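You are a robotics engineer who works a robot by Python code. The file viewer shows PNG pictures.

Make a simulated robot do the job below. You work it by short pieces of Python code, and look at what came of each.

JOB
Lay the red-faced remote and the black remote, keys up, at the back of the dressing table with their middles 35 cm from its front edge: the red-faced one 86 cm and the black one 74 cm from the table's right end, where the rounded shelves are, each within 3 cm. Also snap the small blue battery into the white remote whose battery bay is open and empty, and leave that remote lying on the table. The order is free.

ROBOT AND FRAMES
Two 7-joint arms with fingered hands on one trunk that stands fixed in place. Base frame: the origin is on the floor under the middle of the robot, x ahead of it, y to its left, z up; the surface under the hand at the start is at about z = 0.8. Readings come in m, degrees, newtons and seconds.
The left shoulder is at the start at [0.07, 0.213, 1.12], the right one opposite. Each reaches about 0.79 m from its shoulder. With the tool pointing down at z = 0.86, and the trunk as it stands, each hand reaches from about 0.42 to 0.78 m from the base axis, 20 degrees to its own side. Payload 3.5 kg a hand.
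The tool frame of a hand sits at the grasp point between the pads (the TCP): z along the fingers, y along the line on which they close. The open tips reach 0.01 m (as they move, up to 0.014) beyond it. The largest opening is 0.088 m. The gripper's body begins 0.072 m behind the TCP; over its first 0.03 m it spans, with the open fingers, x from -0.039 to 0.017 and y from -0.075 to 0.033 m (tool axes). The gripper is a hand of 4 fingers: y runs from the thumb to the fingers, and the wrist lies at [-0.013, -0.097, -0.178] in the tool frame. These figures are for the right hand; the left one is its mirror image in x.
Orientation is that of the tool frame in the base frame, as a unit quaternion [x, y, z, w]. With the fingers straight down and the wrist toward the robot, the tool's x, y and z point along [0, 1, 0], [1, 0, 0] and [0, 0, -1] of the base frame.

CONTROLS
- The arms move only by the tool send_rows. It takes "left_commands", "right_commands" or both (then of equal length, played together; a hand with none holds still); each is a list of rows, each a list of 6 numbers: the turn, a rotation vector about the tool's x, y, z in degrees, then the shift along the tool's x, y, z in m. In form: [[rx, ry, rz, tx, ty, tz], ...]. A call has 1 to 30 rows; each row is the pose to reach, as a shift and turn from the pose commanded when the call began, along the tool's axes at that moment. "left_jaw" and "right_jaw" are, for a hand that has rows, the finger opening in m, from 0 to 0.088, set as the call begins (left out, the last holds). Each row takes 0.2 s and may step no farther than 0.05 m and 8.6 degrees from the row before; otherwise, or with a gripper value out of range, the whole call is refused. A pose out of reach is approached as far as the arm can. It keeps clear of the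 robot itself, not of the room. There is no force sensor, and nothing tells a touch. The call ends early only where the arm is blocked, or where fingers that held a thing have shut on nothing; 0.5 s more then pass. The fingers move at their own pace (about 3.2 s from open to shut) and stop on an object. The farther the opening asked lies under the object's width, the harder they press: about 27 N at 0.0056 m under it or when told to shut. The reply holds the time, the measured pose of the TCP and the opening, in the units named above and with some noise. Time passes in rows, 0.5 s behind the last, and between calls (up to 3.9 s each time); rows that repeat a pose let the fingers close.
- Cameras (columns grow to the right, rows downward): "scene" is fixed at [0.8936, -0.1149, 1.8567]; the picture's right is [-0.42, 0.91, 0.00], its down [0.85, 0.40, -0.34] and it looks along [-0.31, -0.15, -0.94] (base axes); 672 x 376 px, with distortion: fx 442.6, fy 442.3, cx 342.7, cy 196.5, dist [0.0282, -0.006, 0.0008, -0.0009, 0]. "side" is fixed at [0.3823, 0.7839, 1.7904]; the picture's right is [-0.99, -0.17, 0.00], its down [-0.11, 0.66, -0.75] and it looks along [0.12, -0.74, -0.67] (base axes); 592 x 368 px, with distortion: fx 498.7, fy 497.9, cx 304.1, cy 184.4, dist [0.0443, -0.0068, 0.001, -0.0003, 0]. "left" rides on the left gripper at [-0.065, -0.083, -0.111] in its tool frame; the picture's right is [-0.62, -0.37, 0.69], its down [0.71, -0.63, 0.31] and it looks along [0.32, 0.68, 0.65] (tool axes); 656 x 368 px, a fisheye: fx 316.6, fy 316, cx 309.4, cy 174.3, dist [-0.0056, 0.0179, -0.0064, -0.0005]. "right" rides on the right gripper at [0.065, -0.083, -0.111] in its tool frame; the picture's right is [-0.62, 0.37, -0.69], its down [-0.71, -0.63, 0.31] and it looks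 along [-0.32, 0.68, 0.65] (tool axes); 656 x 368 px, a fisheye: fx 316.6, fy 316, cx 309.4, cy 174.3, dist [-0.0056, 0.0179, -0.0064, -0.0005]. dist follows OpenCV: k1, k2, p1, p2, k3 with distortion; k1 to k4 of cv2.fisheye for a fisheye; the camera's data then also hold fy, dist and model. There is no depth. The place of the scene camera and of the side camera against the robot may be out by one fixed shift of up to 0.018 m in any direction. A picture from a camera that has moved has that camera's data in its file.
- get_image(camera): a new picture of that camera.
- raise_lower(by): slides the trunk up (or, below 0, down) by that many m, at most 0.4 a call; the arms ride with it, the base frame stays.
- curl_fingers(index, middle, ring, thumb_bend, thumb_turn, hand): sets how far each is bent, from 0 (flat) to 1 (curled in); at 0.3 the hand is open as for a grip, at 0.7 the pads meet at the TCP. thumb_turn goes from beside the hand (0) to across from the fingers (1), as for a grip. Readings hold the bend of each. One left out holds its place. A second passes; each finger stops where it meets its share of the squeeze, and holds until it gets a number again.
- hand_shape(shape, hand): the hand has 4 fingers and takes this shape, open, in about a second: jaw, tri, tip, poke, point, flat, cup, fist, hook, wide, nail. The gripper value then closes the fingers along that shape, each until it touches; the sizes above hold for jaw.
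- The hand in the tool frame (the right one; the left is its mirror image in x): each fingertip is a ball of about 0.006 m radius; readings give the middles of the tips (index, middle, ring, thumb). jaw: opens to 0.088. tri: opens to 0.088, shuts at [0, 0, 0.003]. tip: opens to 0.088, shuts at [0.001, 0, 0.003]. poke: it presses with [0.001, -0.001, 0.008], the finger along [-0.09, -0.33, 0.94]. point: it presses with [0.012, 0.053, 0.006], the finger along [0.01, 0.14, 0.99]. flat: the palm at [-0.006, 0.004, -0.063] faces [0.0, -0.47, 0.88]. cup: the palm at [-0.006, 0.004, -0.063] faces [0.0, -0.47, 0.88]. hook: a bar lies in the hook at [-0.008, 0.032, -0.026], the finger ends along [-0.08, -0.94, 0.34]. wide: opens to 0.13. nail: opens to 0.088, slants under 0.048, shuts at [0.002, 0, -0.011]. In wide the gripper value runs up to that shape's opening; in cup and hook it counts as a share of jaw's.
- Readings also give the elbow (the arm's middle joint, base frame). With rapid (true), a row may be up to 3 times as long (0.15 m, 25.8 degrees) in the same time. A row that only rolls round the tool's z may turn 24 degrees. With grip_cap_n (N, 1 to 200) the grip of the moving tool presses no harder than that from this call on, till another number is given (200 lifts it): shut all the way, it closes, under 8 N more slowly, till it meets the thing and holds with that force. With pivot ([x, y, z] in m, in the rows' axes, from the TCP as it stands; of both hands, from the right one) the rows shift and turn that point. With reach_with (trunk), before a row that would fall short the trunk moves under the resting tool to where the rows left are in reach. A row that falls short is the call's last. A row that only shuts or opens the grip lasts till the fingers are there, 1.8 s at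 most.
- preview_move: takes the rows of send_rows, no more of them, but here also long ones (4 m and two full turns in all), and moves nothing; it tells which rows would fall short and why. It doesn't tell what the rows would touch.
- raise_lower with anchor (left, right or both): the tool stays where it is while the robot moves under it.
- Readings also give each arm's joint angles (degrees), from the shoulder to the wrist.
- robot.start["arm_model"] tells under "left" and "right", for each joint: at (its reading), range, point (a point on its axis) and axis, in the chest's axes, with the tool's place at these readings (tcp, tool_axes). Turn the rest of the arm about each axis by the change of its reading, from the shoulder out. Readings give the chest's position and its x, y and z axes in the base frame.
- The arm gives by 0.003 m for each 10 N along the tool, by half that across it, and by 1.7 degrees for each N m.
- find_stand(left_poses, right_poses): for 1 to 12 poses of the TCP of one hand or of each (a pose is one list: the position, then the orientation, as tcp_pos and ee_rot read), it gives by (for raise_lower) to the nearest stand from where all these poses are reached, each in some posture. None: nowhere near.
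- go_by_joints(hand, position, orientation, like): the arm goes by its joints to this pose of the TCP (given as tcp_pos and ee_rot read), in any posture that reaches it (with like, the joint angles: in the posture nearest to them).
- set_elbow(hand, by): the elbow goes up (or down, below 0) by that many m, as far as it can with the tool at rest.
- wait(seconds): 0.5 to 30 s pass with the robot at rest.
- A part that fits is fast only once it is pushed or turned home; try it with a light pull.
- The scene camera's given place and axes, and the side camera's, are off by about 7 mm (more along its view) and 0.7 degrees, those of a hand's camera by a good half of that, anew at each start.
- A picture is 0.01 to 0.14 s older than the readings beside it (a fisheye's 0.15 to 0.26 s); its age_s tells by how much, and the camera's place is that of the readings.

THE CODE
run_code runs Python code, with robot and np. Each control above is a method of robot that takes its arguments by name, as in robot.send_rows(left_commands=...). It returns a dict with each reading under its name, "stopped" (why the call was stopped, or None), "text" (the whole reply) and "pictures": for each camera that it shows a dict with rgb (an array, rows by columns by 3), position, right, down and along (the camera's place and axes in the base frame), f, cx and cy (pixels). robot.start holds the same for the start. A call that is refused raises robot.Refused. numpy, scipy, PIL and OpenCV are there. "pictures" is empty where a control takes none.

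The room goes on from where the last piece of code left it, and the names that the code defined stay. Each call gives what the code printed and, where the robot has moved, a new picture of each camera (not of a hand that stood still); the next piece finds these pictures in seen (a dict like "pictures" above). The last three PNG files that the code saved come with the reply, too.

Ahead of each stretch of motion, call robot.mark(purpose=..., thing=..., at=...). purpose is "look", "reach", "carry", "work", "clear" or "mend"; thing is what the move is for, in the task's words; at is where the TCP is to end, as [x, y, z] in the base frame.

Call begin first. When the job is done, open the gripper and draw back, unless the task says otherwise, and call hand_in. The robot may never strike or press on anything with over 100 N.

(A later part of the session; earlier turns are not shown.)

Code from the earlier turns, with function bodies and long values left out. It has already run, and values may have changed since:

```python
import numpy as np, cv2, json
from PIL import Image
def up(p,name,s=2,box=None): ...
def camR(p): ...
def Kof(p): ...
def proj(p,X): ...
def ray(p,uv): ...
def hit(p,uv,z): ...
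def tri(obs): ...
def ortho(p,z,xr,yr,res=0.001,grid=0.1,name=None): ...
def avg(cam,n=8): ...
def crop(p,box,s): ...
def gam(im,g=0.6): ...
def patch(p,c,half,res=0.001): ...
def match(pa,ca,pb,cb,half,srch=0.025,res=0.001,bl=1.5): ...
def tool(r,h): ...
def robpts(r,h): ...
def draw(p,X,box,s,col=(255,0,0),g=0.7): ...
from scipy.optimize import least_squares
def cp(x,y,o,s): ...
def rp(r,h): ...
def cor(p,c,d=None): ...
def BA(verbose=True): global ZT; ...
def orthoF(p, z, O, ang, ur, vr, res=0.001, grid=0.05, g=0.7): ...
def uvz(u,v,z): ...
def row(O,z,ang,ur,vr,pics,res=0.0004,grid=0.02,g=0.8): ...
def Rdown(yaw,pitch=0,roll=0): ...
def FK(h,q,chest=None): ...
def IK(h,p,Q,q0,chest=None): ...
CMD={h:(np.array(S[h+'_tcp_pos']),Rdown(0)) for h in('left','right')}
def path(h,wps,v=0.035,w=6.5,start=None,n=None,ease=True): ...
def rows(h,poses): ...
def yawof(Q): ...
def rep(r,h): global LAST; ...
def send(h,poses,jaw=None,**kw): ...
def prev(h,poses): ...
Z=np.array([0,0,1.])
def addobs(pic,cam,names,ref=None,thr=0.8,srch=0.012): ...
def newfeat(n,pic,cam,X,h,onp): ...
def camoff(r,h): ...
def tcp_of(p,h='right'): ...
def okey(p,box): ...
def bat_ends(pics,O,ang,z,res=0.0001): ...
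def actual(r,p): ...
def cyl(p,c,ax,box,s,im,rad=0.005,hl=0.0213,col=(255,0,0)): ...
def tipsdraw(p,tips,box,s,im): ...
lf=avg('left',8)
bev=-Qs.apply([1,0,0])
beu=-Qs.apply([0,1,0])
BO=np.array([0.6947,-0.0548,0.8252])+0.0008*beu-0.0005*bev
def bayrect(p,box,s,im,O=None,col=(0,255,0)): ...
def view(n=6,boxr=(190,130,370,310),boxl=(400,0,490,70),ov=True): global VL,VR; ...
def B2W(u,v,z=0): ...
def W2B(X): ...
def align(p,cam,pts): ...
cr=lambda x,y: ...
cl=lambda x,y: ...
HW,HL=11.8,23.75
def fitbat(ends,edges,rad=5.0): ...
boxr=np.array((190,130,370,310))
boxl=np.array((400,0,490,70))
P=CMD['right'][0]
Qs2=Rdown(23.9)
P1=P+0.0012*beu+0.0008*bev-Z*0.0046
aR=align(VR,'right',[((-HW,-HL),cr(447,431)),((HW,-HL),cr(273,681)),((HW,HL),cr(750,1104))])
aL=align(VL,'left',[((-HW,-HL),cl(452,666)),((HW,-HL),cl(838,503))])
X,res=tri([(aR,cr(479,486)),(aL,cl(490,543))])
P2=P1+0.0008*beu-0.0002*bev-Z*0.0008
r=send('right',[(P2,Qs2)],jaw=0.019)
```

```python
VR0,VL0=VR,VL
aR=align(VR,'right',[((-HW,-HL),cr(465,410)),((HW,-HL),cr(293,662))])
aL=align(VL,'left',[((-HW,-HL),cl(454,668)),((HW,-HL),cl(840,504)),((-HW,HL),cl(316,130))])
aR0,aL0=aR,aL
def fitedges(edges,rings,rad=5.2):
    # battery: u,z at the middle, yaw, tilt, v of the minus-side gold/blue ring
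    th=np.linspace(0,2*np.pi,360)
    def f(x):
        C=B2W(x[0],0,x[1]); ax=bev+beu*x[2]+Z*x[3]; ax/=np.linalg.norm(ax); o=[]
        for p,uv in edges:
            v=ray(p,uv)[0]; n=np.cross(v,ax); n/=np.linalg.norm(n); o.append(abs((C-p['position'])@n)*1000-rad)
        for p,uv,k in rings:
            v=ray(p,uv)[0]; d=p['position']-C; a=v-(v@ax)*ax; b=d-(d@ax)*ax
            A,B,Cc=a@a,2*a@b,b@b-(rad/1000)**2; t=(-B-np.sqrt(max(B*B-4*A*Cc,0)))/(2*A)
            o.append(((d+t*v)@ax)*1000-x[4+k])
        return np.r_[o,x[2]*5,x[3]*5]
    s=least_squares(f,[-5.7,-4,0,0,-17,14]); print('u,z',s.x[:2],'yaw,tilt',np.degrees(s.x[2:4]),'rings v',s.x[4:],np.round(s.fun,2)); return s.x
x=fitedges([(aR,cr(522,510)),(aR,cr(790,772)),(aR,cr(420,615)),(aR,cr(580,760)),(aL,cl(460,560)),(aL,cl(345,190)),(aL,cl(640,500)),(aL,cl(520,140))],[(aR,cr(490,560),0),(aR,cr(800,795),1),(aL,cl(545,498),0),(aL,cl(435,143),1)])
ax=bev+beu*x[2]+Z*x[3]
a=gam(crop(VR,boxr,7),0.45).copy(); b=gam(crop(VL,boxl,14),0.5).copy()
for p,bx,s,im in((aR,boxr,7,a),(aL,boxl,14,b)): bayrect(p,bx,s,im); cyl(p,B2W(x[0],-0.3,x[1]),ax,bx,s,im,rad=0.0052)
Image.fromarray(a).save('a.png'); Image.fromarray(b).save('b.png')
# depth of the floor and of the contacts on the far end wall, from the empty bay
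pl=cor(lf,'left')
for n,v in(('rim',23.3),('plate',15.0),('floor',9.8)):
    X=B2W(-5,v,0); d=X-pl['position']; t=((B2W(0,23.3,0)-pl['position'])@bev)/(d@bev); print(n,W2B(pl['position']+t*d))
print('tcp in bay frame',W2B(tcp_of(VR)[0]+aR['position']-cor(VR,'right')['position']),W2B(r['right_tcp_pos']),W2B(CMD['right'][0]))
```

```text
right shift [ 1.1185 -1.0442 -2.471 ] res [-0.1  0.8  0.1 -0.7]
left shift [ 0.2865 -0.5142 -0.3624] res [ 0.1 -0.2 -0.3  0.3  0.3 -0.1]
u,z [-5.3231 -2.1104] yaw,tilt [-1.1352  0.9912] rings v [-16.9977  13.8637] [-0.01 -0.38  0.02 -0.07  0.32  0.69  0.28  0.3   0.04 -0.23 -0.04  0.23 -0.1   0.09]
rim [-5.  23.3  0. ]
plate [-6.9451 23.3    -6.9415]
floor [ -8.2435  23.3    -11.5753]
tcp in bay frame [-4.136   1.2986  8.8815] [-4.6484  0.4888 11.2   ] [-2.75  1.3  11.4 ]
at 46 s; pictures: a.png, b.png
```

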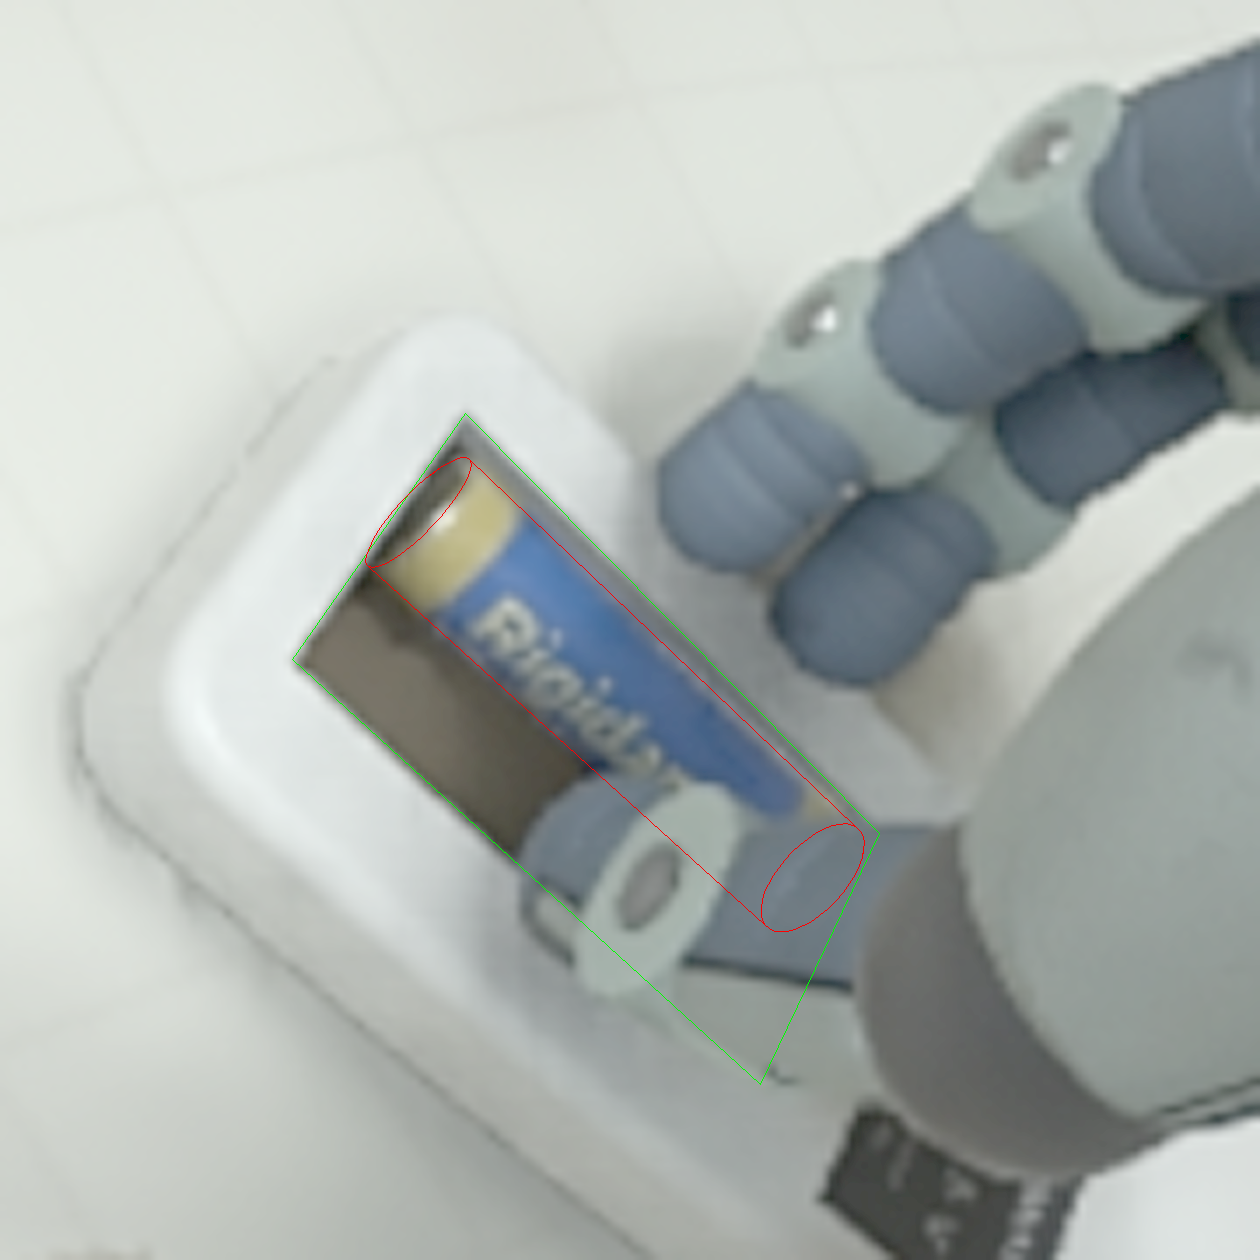

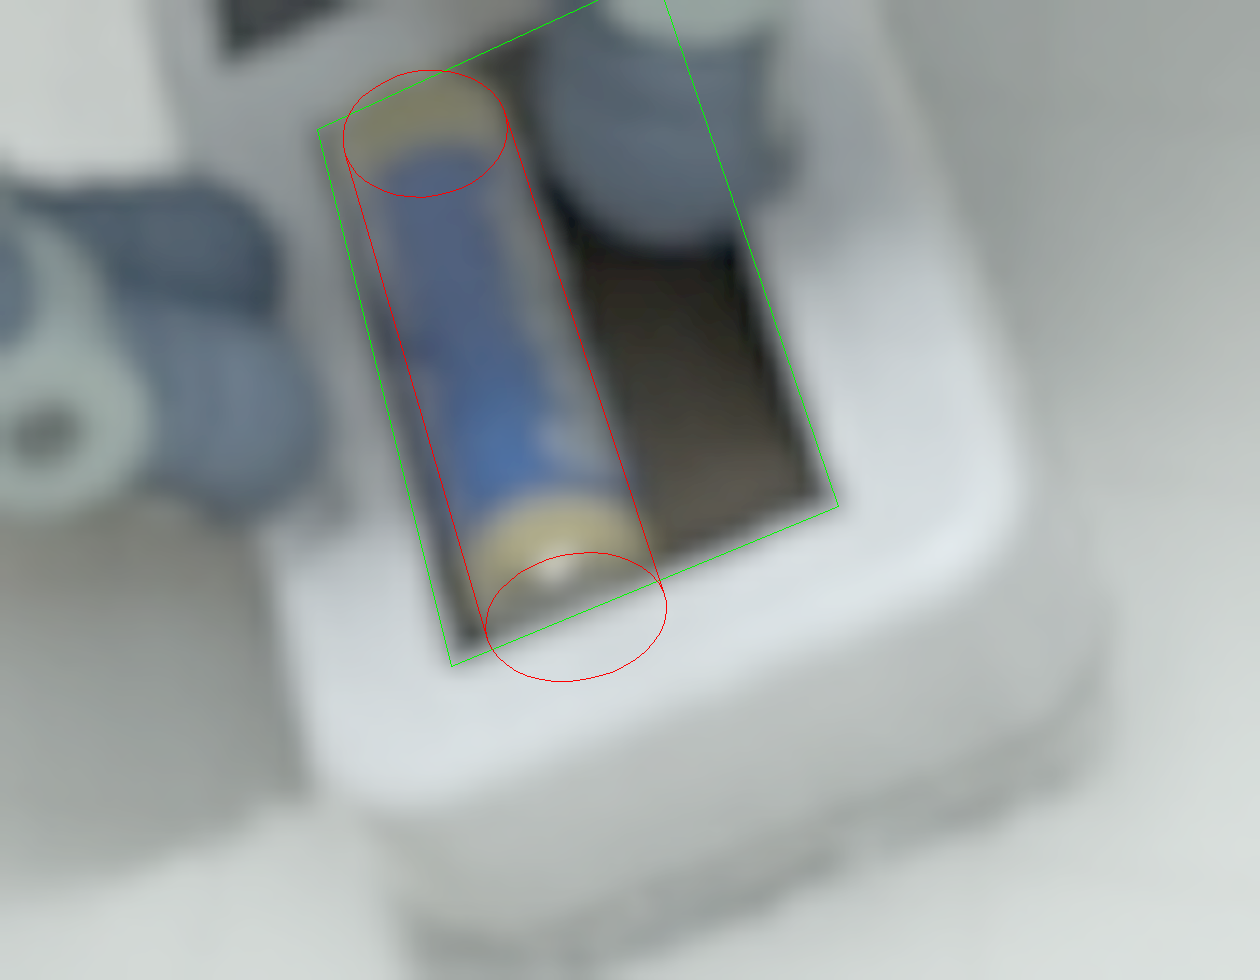

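```python
P3=P2+Z*0.014
robot.mark(purpose='reach',thing='small blue battery',at=P3.tolist())
r=send('right',[(P2+Z*0.007,Qs2),(P3,Qs2)])
r=robot.hand_shape(shape='poke',hand='right'); rep(r,'right')
view(ov=False)
```

```text
t 46.3 stopped None right [ 0.6963 -0.0534  0.8504] err mm [-0.5  1.3 -0.2] rot err [-0.19  0.12 -0.09] open 0.0202 q [106.3, -7.4, 9.5, 51.5, -3.0, -18.6, -14.7] chest [0.0051, -0.0003, 1.1199]
  tips [[0.0071, 0.0152, 0.0031], [-0.0068, 0.0147, 0.0025], [-0.0217, -0.0058, -0.0466], [-0.0008, -0.0162, 0.002]] bend [0.62, 0.62, 0.95, 0.6, 1.0]
t 47.9 stopped None right [ 0.6964 -0.0536  0.8501] err mm [-0.4  1.1 -0.5] rot err [-0.19  0.12 -0.09] open 0.0002 q [106.3, -7.4, 9.5, 51.4, -3.0, -18.7, -14.7] chest [0.0052, -0.0005, 1.1199]
  tips [[0.0009, 0.0049, 0.0039], [-0.0081, -0.003, -0.0347], [-0.021, -0.0064, -0.0434], [0.0105, 0.0013, -0.0331]] bend [0.67, 0.9, 0.92, 1.0, 0.92]
cam tcp [ 0.6947 -0.0533  0.8499] [-0.06 -0.18  0.4 ]
at 48 s; pictures: scene, right, side, a.png, b.png
```

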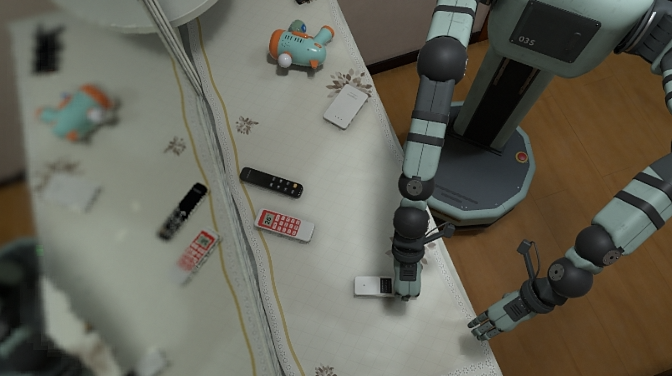

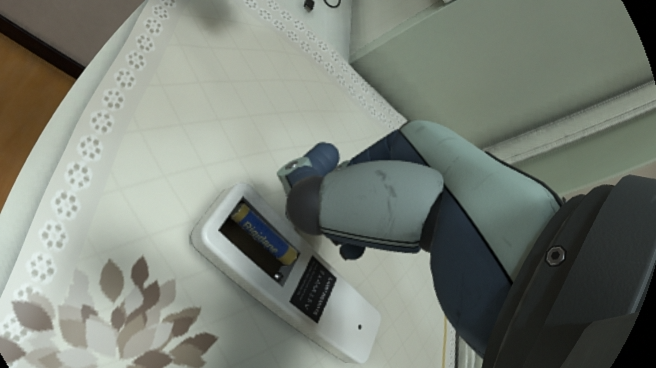

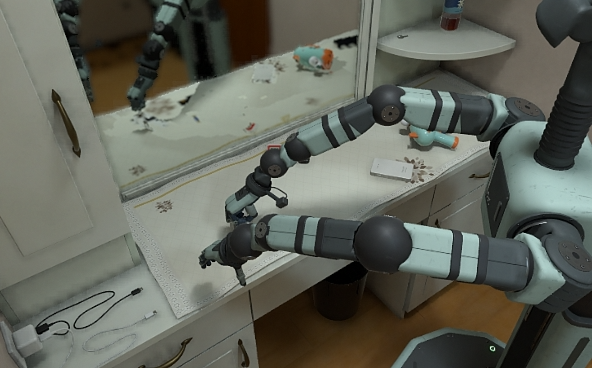

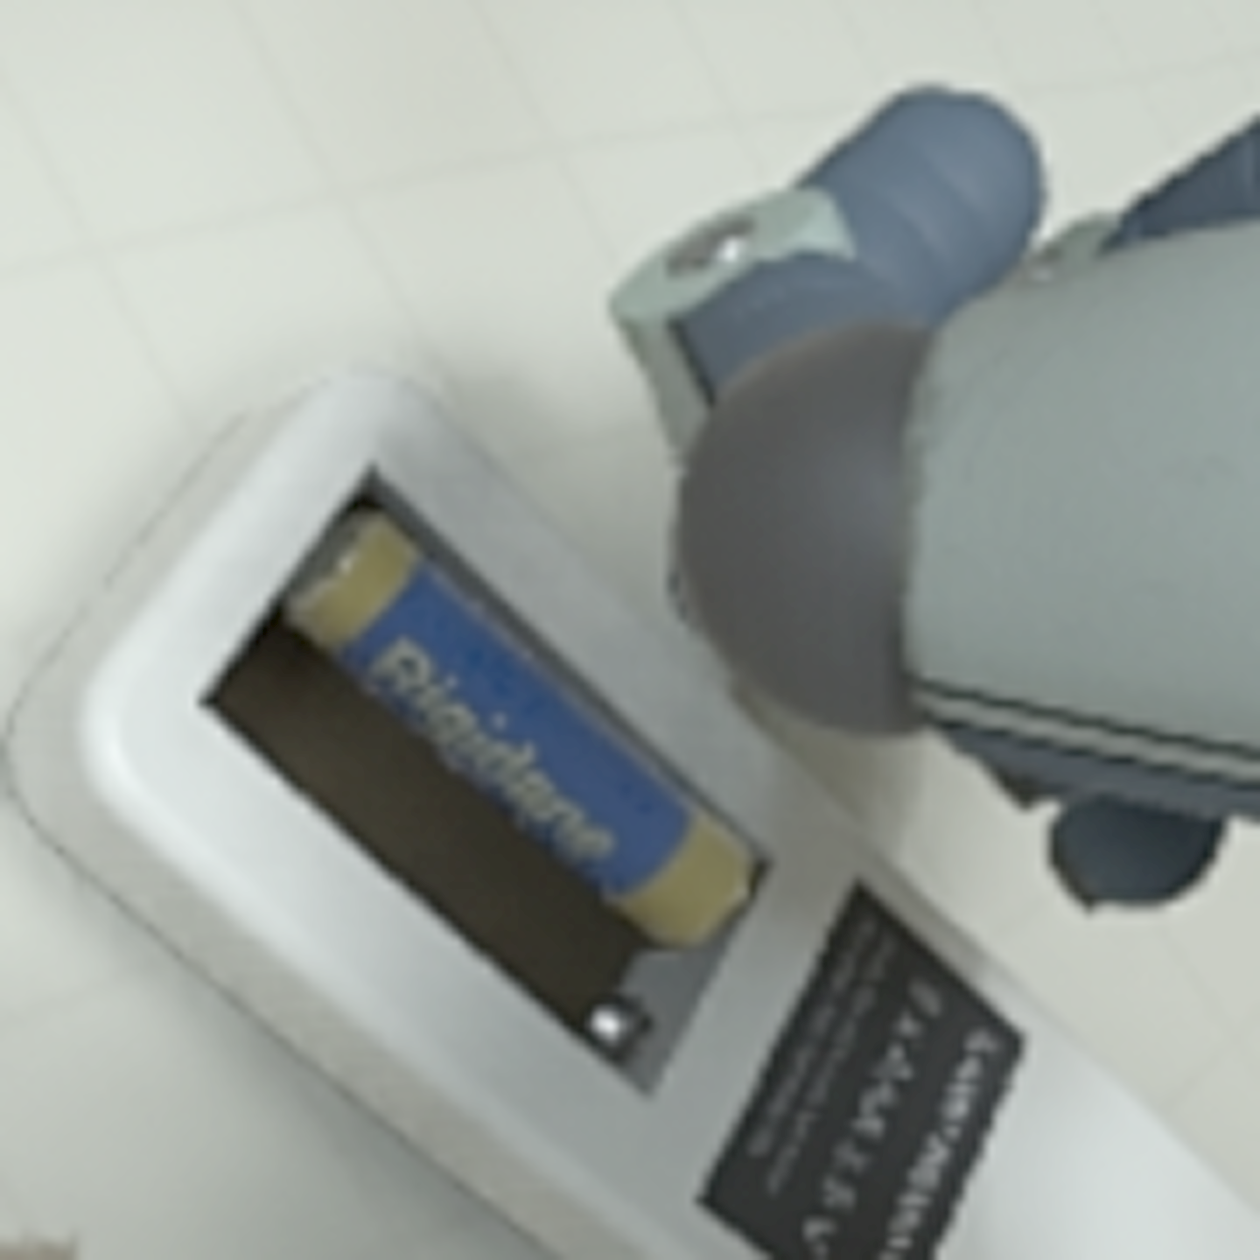

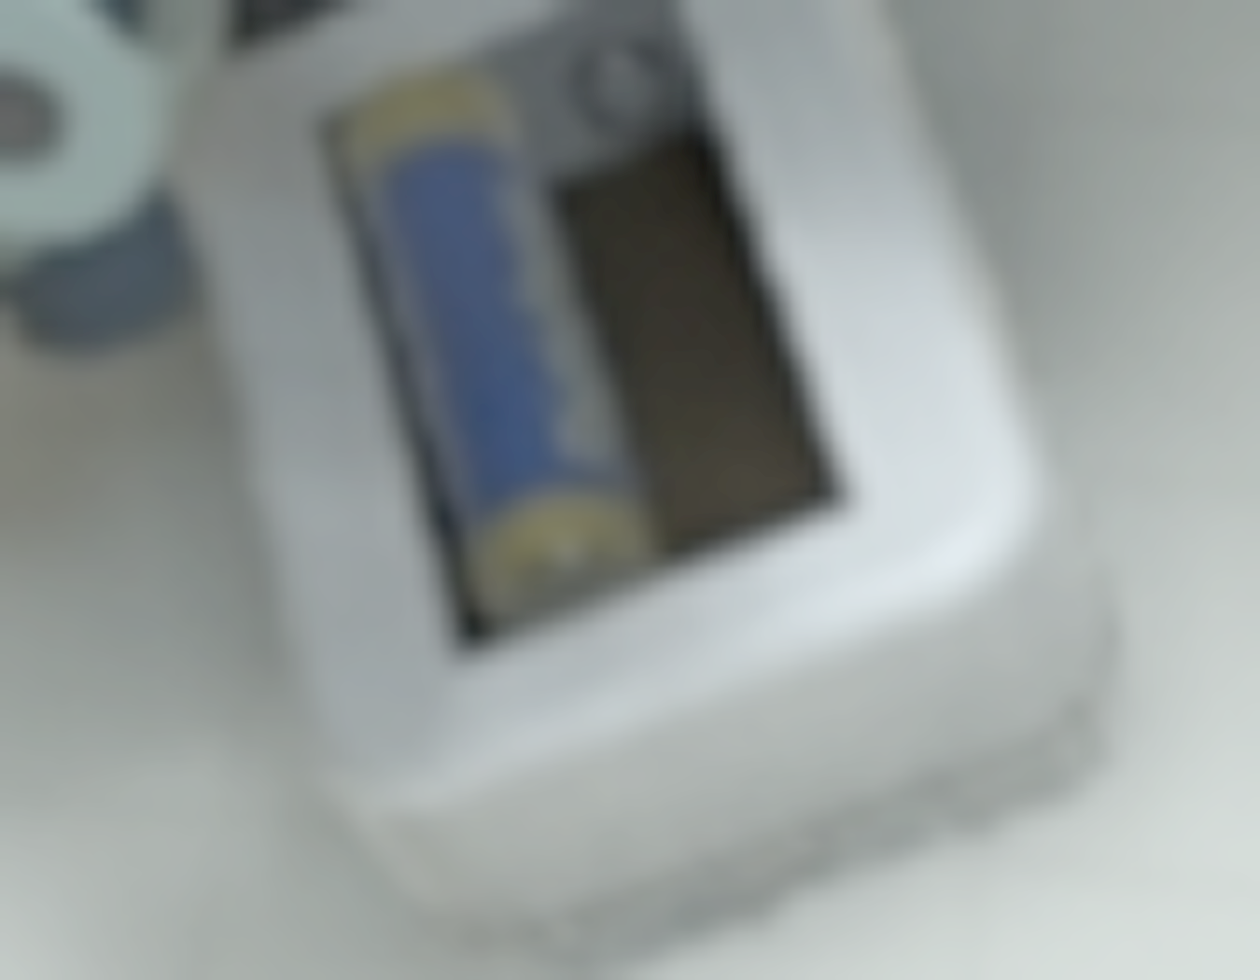

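```python
VR1,VL1=VR,VL
aR=align(VR,'right',[((-HW,-HL),cr(372,462)),((HW,-HL),cr(197,702)),((HW,HL),cr(650,1100)),((-HW,HL),cr(775,862))]); aR1=aR
tb=W2B(tcp_of(VR)[0]+aR['position']-cor(VR,'right')['position']); print('tcp bay',tb,W2B(r['right_tcp_pos']))
want=np.array([-5.6+3.0,1.0,15.0]); d=want-tb
P4=P3+(B2W(*d)-BO)
robot.mark(purpose='reach',thing='small blue battery',at=P4.tolist())
r=send('right',[(P4+Z*0.003,Qs2),(P4+Z*0.0005,Qs2),(P4,Qs2)])
view(ov=False); print(W2B(r['right_tcp_pos']))
```

```text
right shift [ 3.9473 -0.4156 -3.5768] res [-0.4  0.6  0.7 -0.7  0.3 -0.1 -0.6  0.3]
tcp bay [-4.8453  1.1114 21.1208] [-2.8439  0.1095 24.9   ]
t 48.7 stopped None right [ 0.6954 -0.0541  0.8433] err mm [ 0.7  1.4 -1.2] rot err [-0.19  0.12 -0.09] open 0.0002 q [105.1, -7.3, 9.3, 50.5, -3.1, -18.4, -14.9] chest [0.0054, -0.0004, 1.1198]
  tips [[0.0019, 0.001, 0.003], [-0.0069, -0.0024, -0.0393], [-0.0213, -0.0059, -0.0474], [0.0045, -0.0029, -0.0338]] bend [0.71, 0.93, 0.95, 1.0, 1.0]
cam tcp [ 0.6955 -0.0545  0.8429] [-0.12 -0.11  0.46]
[-1.7267  0.1517 18.1   ]
at 49 s; pictures: scene, right, side, a.png, b.png
```

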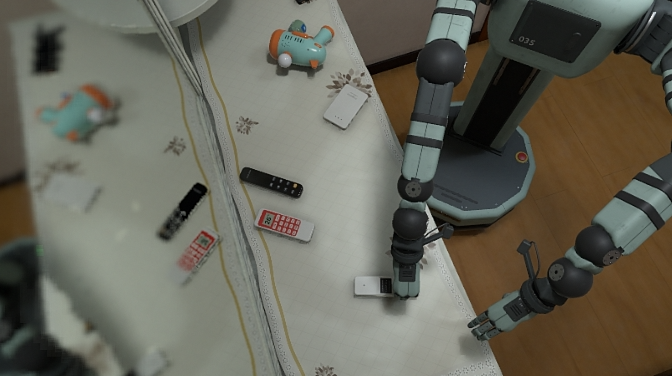

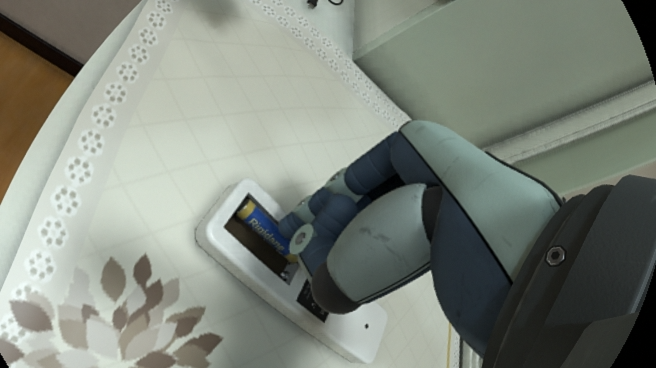

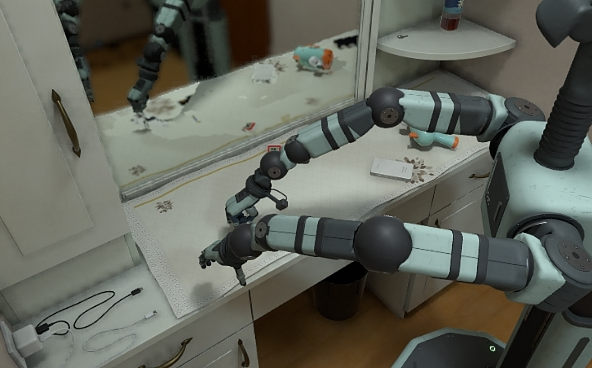

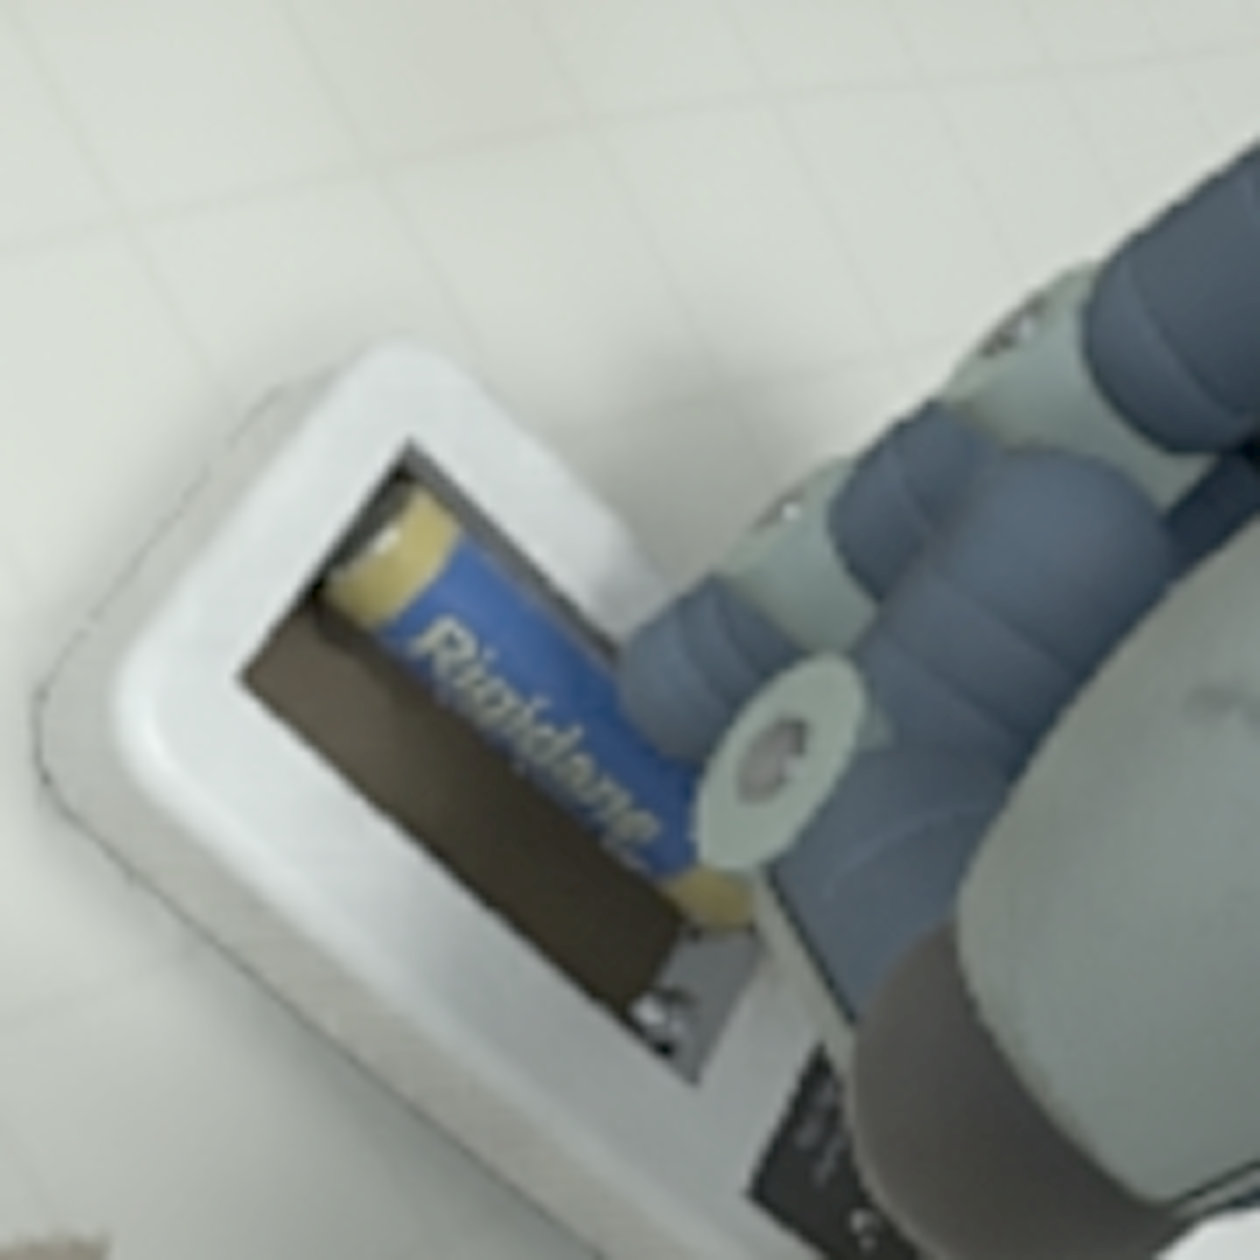

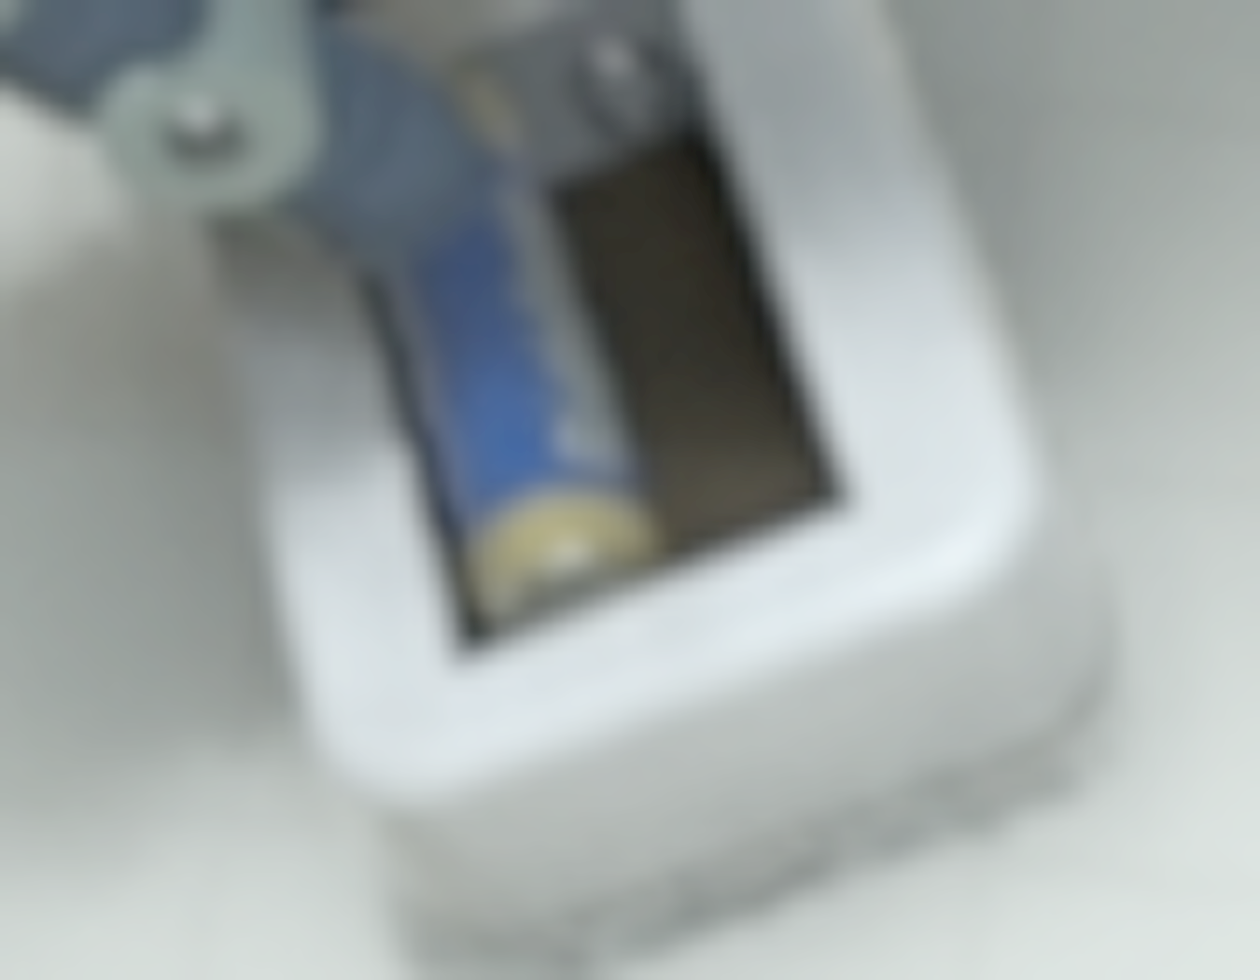

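```python
VR2,VL2=VR,VL
aR=align(VR,'right',[((-HW,-HL),cr(410,434)),((HW,-HL),cr(235,680)),((HW,HL),cr(698,1088))]); aR2=aR
aL=align(VL,'left',[((-HW,-HL),cl(458,668)),((HW,-HL),cl(848,504)),((-HW,HL),cl(318,124))]); aL2=aL
X,res=tri([(aR,cr(690,690)),(aL,cl(383,160))]); ft=W2B(X); print('tip',ft,res)
t,Q=tcp_of(VR); ft2=W2B(t+aR['position']-cor(VR,'right')['position']+Q.apply(r['right_fingertips'][0])); print(ft2)
ft=0.7*ft+0.3*ft2
if np.linalg.norm(ft-ft2)<3:
    def at(z,u=-6.0,v=0): return P4+(B2W(*(np.array([u,v,z])-ft))-BO)
    zs=[10,8,6.5,5,3.5,2,1]
    robot.mark(purpose='work',thing='small blue battery',at=at(zs[-1]).tolist())
    r=send('right',[(at(z),Qs2) for z in zs])
    view(ov=False); print(W2B(r['right_tcp_pos']))
```

```text
right shift [ 3.0134  0.1785 -2.1915] res [-0.4  0.8  0.5 -0.8 -0.1  0. ]
left shift [ 0.8084 -0.8071 -0.7349] res [ 0.1 -0.3 -0.5  0.2  0.4  0.1]
tip [-3.5455 -1.2848 15.5848] [array([ 1.1, -0.4]), array([0.7, 0.3])]
[-5.4983 -0.2411 12.5064]
t 50.4 stopped None right [ 0.6991 -0.0541  0.832 ] err mm [2.3 1.6 1.2] rot err [-0.25  0.03 -0.18] open 0.0002 q [102.8, -7.5, 9.1, 48.1, -3.1, -18.4, -15.1] chest [0.0048, -0.0003, 1.1199]
  tips [[0.0019, 0.001, 0.003], [-0.0069, -0.0024, -0.0393], [-0.0213, -0.0059, -0.0474], [0.0045, -0.0029, -0.0338]] bend [0.71, 0.93, 0.95, 1.0, 1.0]
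cam tcp [ 0.6979 -0.0543  0.8315] [-0.2  -0.1   0.43]
[-5.0962  1.6802  6.8   ]
at 50 s; pictures: scene, right, side, a.png, b.png
```

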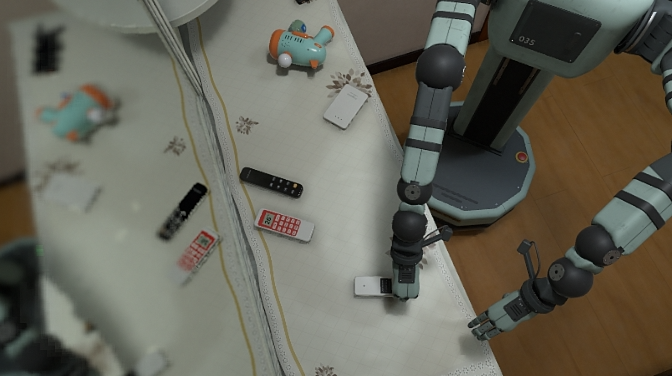

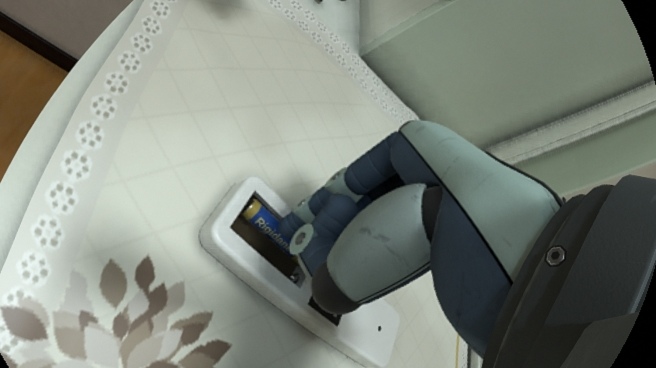

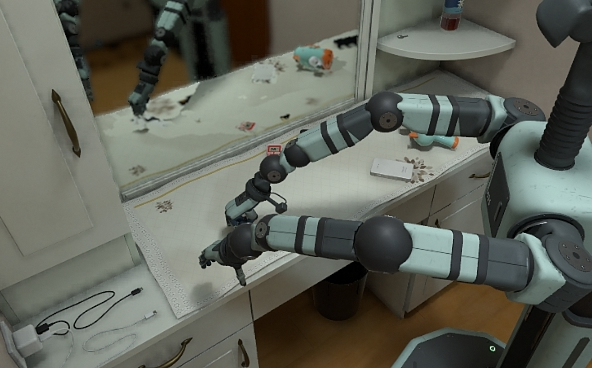

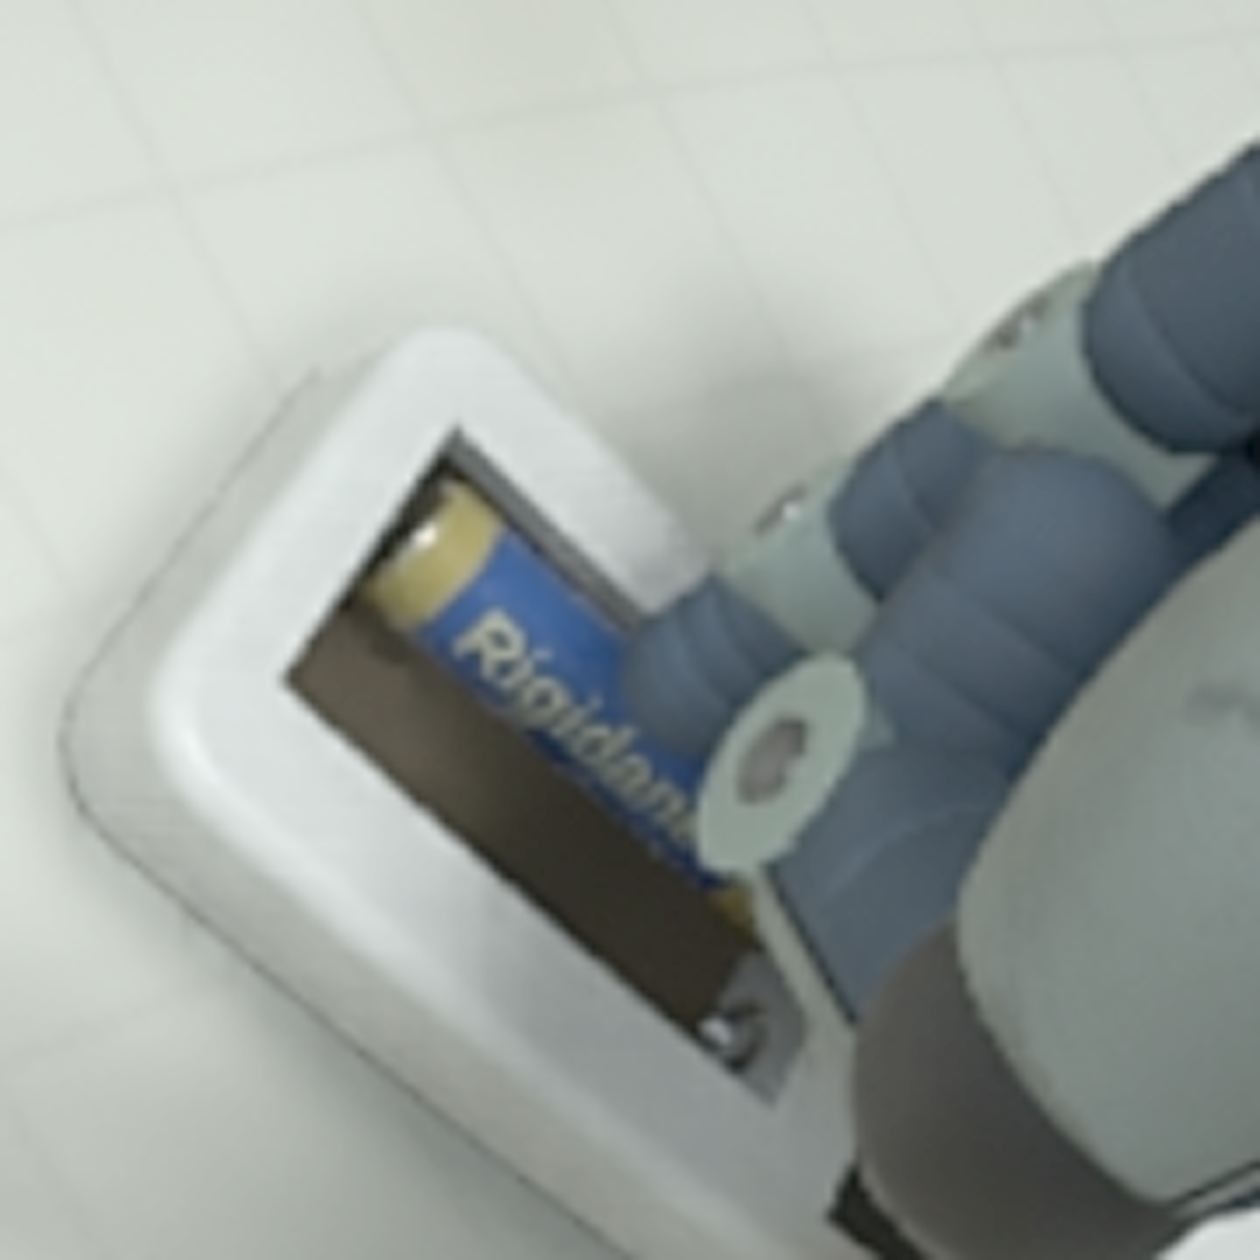

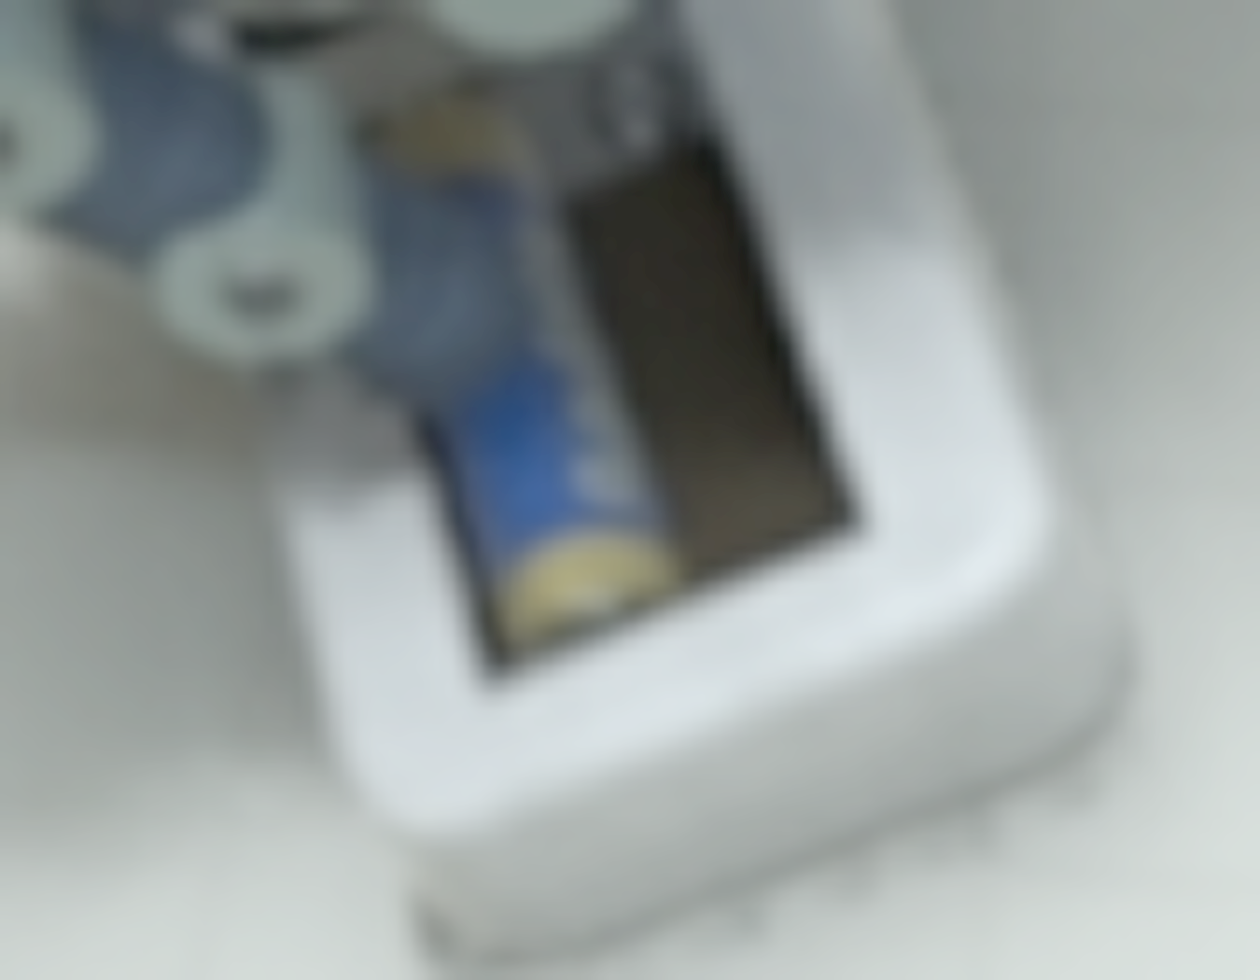

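```python
VR3,VL3=VR,VL
zs=[-0.5,-2,-3.2,-4]
robot.mark(purpose='work',thing='small blue battery',at=at(zs[-1]).tolist())
r=send('right',[(at(z,u=-5.6),Qs2) for z in zs])
view(ov=False); print(W2B(r['right_tcp_pos']))
```

```text
t 51.7 stopped None right [ 0.7006 -0.0541  0.8271] err mm [4.1 1.7 1.3] rot err [-0.41 -0.   -0.09] open 0.0002 q [101.8, -7.6, 9.0, 47.2, -3.2, -18.4, -15.2] chest [0.0048, -0.0003, 1.1199]
  tips [[0.002, -0.003, 0.0021], [-0.0069, -0.0024, -0.0393], [-0.0213, -0.0059, -0.0474], [0.0045, -0.0029, -0.0338]] bend [0.71, 0.93, 0.95, 1.0, 1.0]
cam tcp [ 0.6992 -0.0533  0.828 ] [-0.21 -0.08  0.41]
[-6.4622  2.2998  1.9   ]
at 52 s; pictures: scene, right, side, a.png, b.png
```

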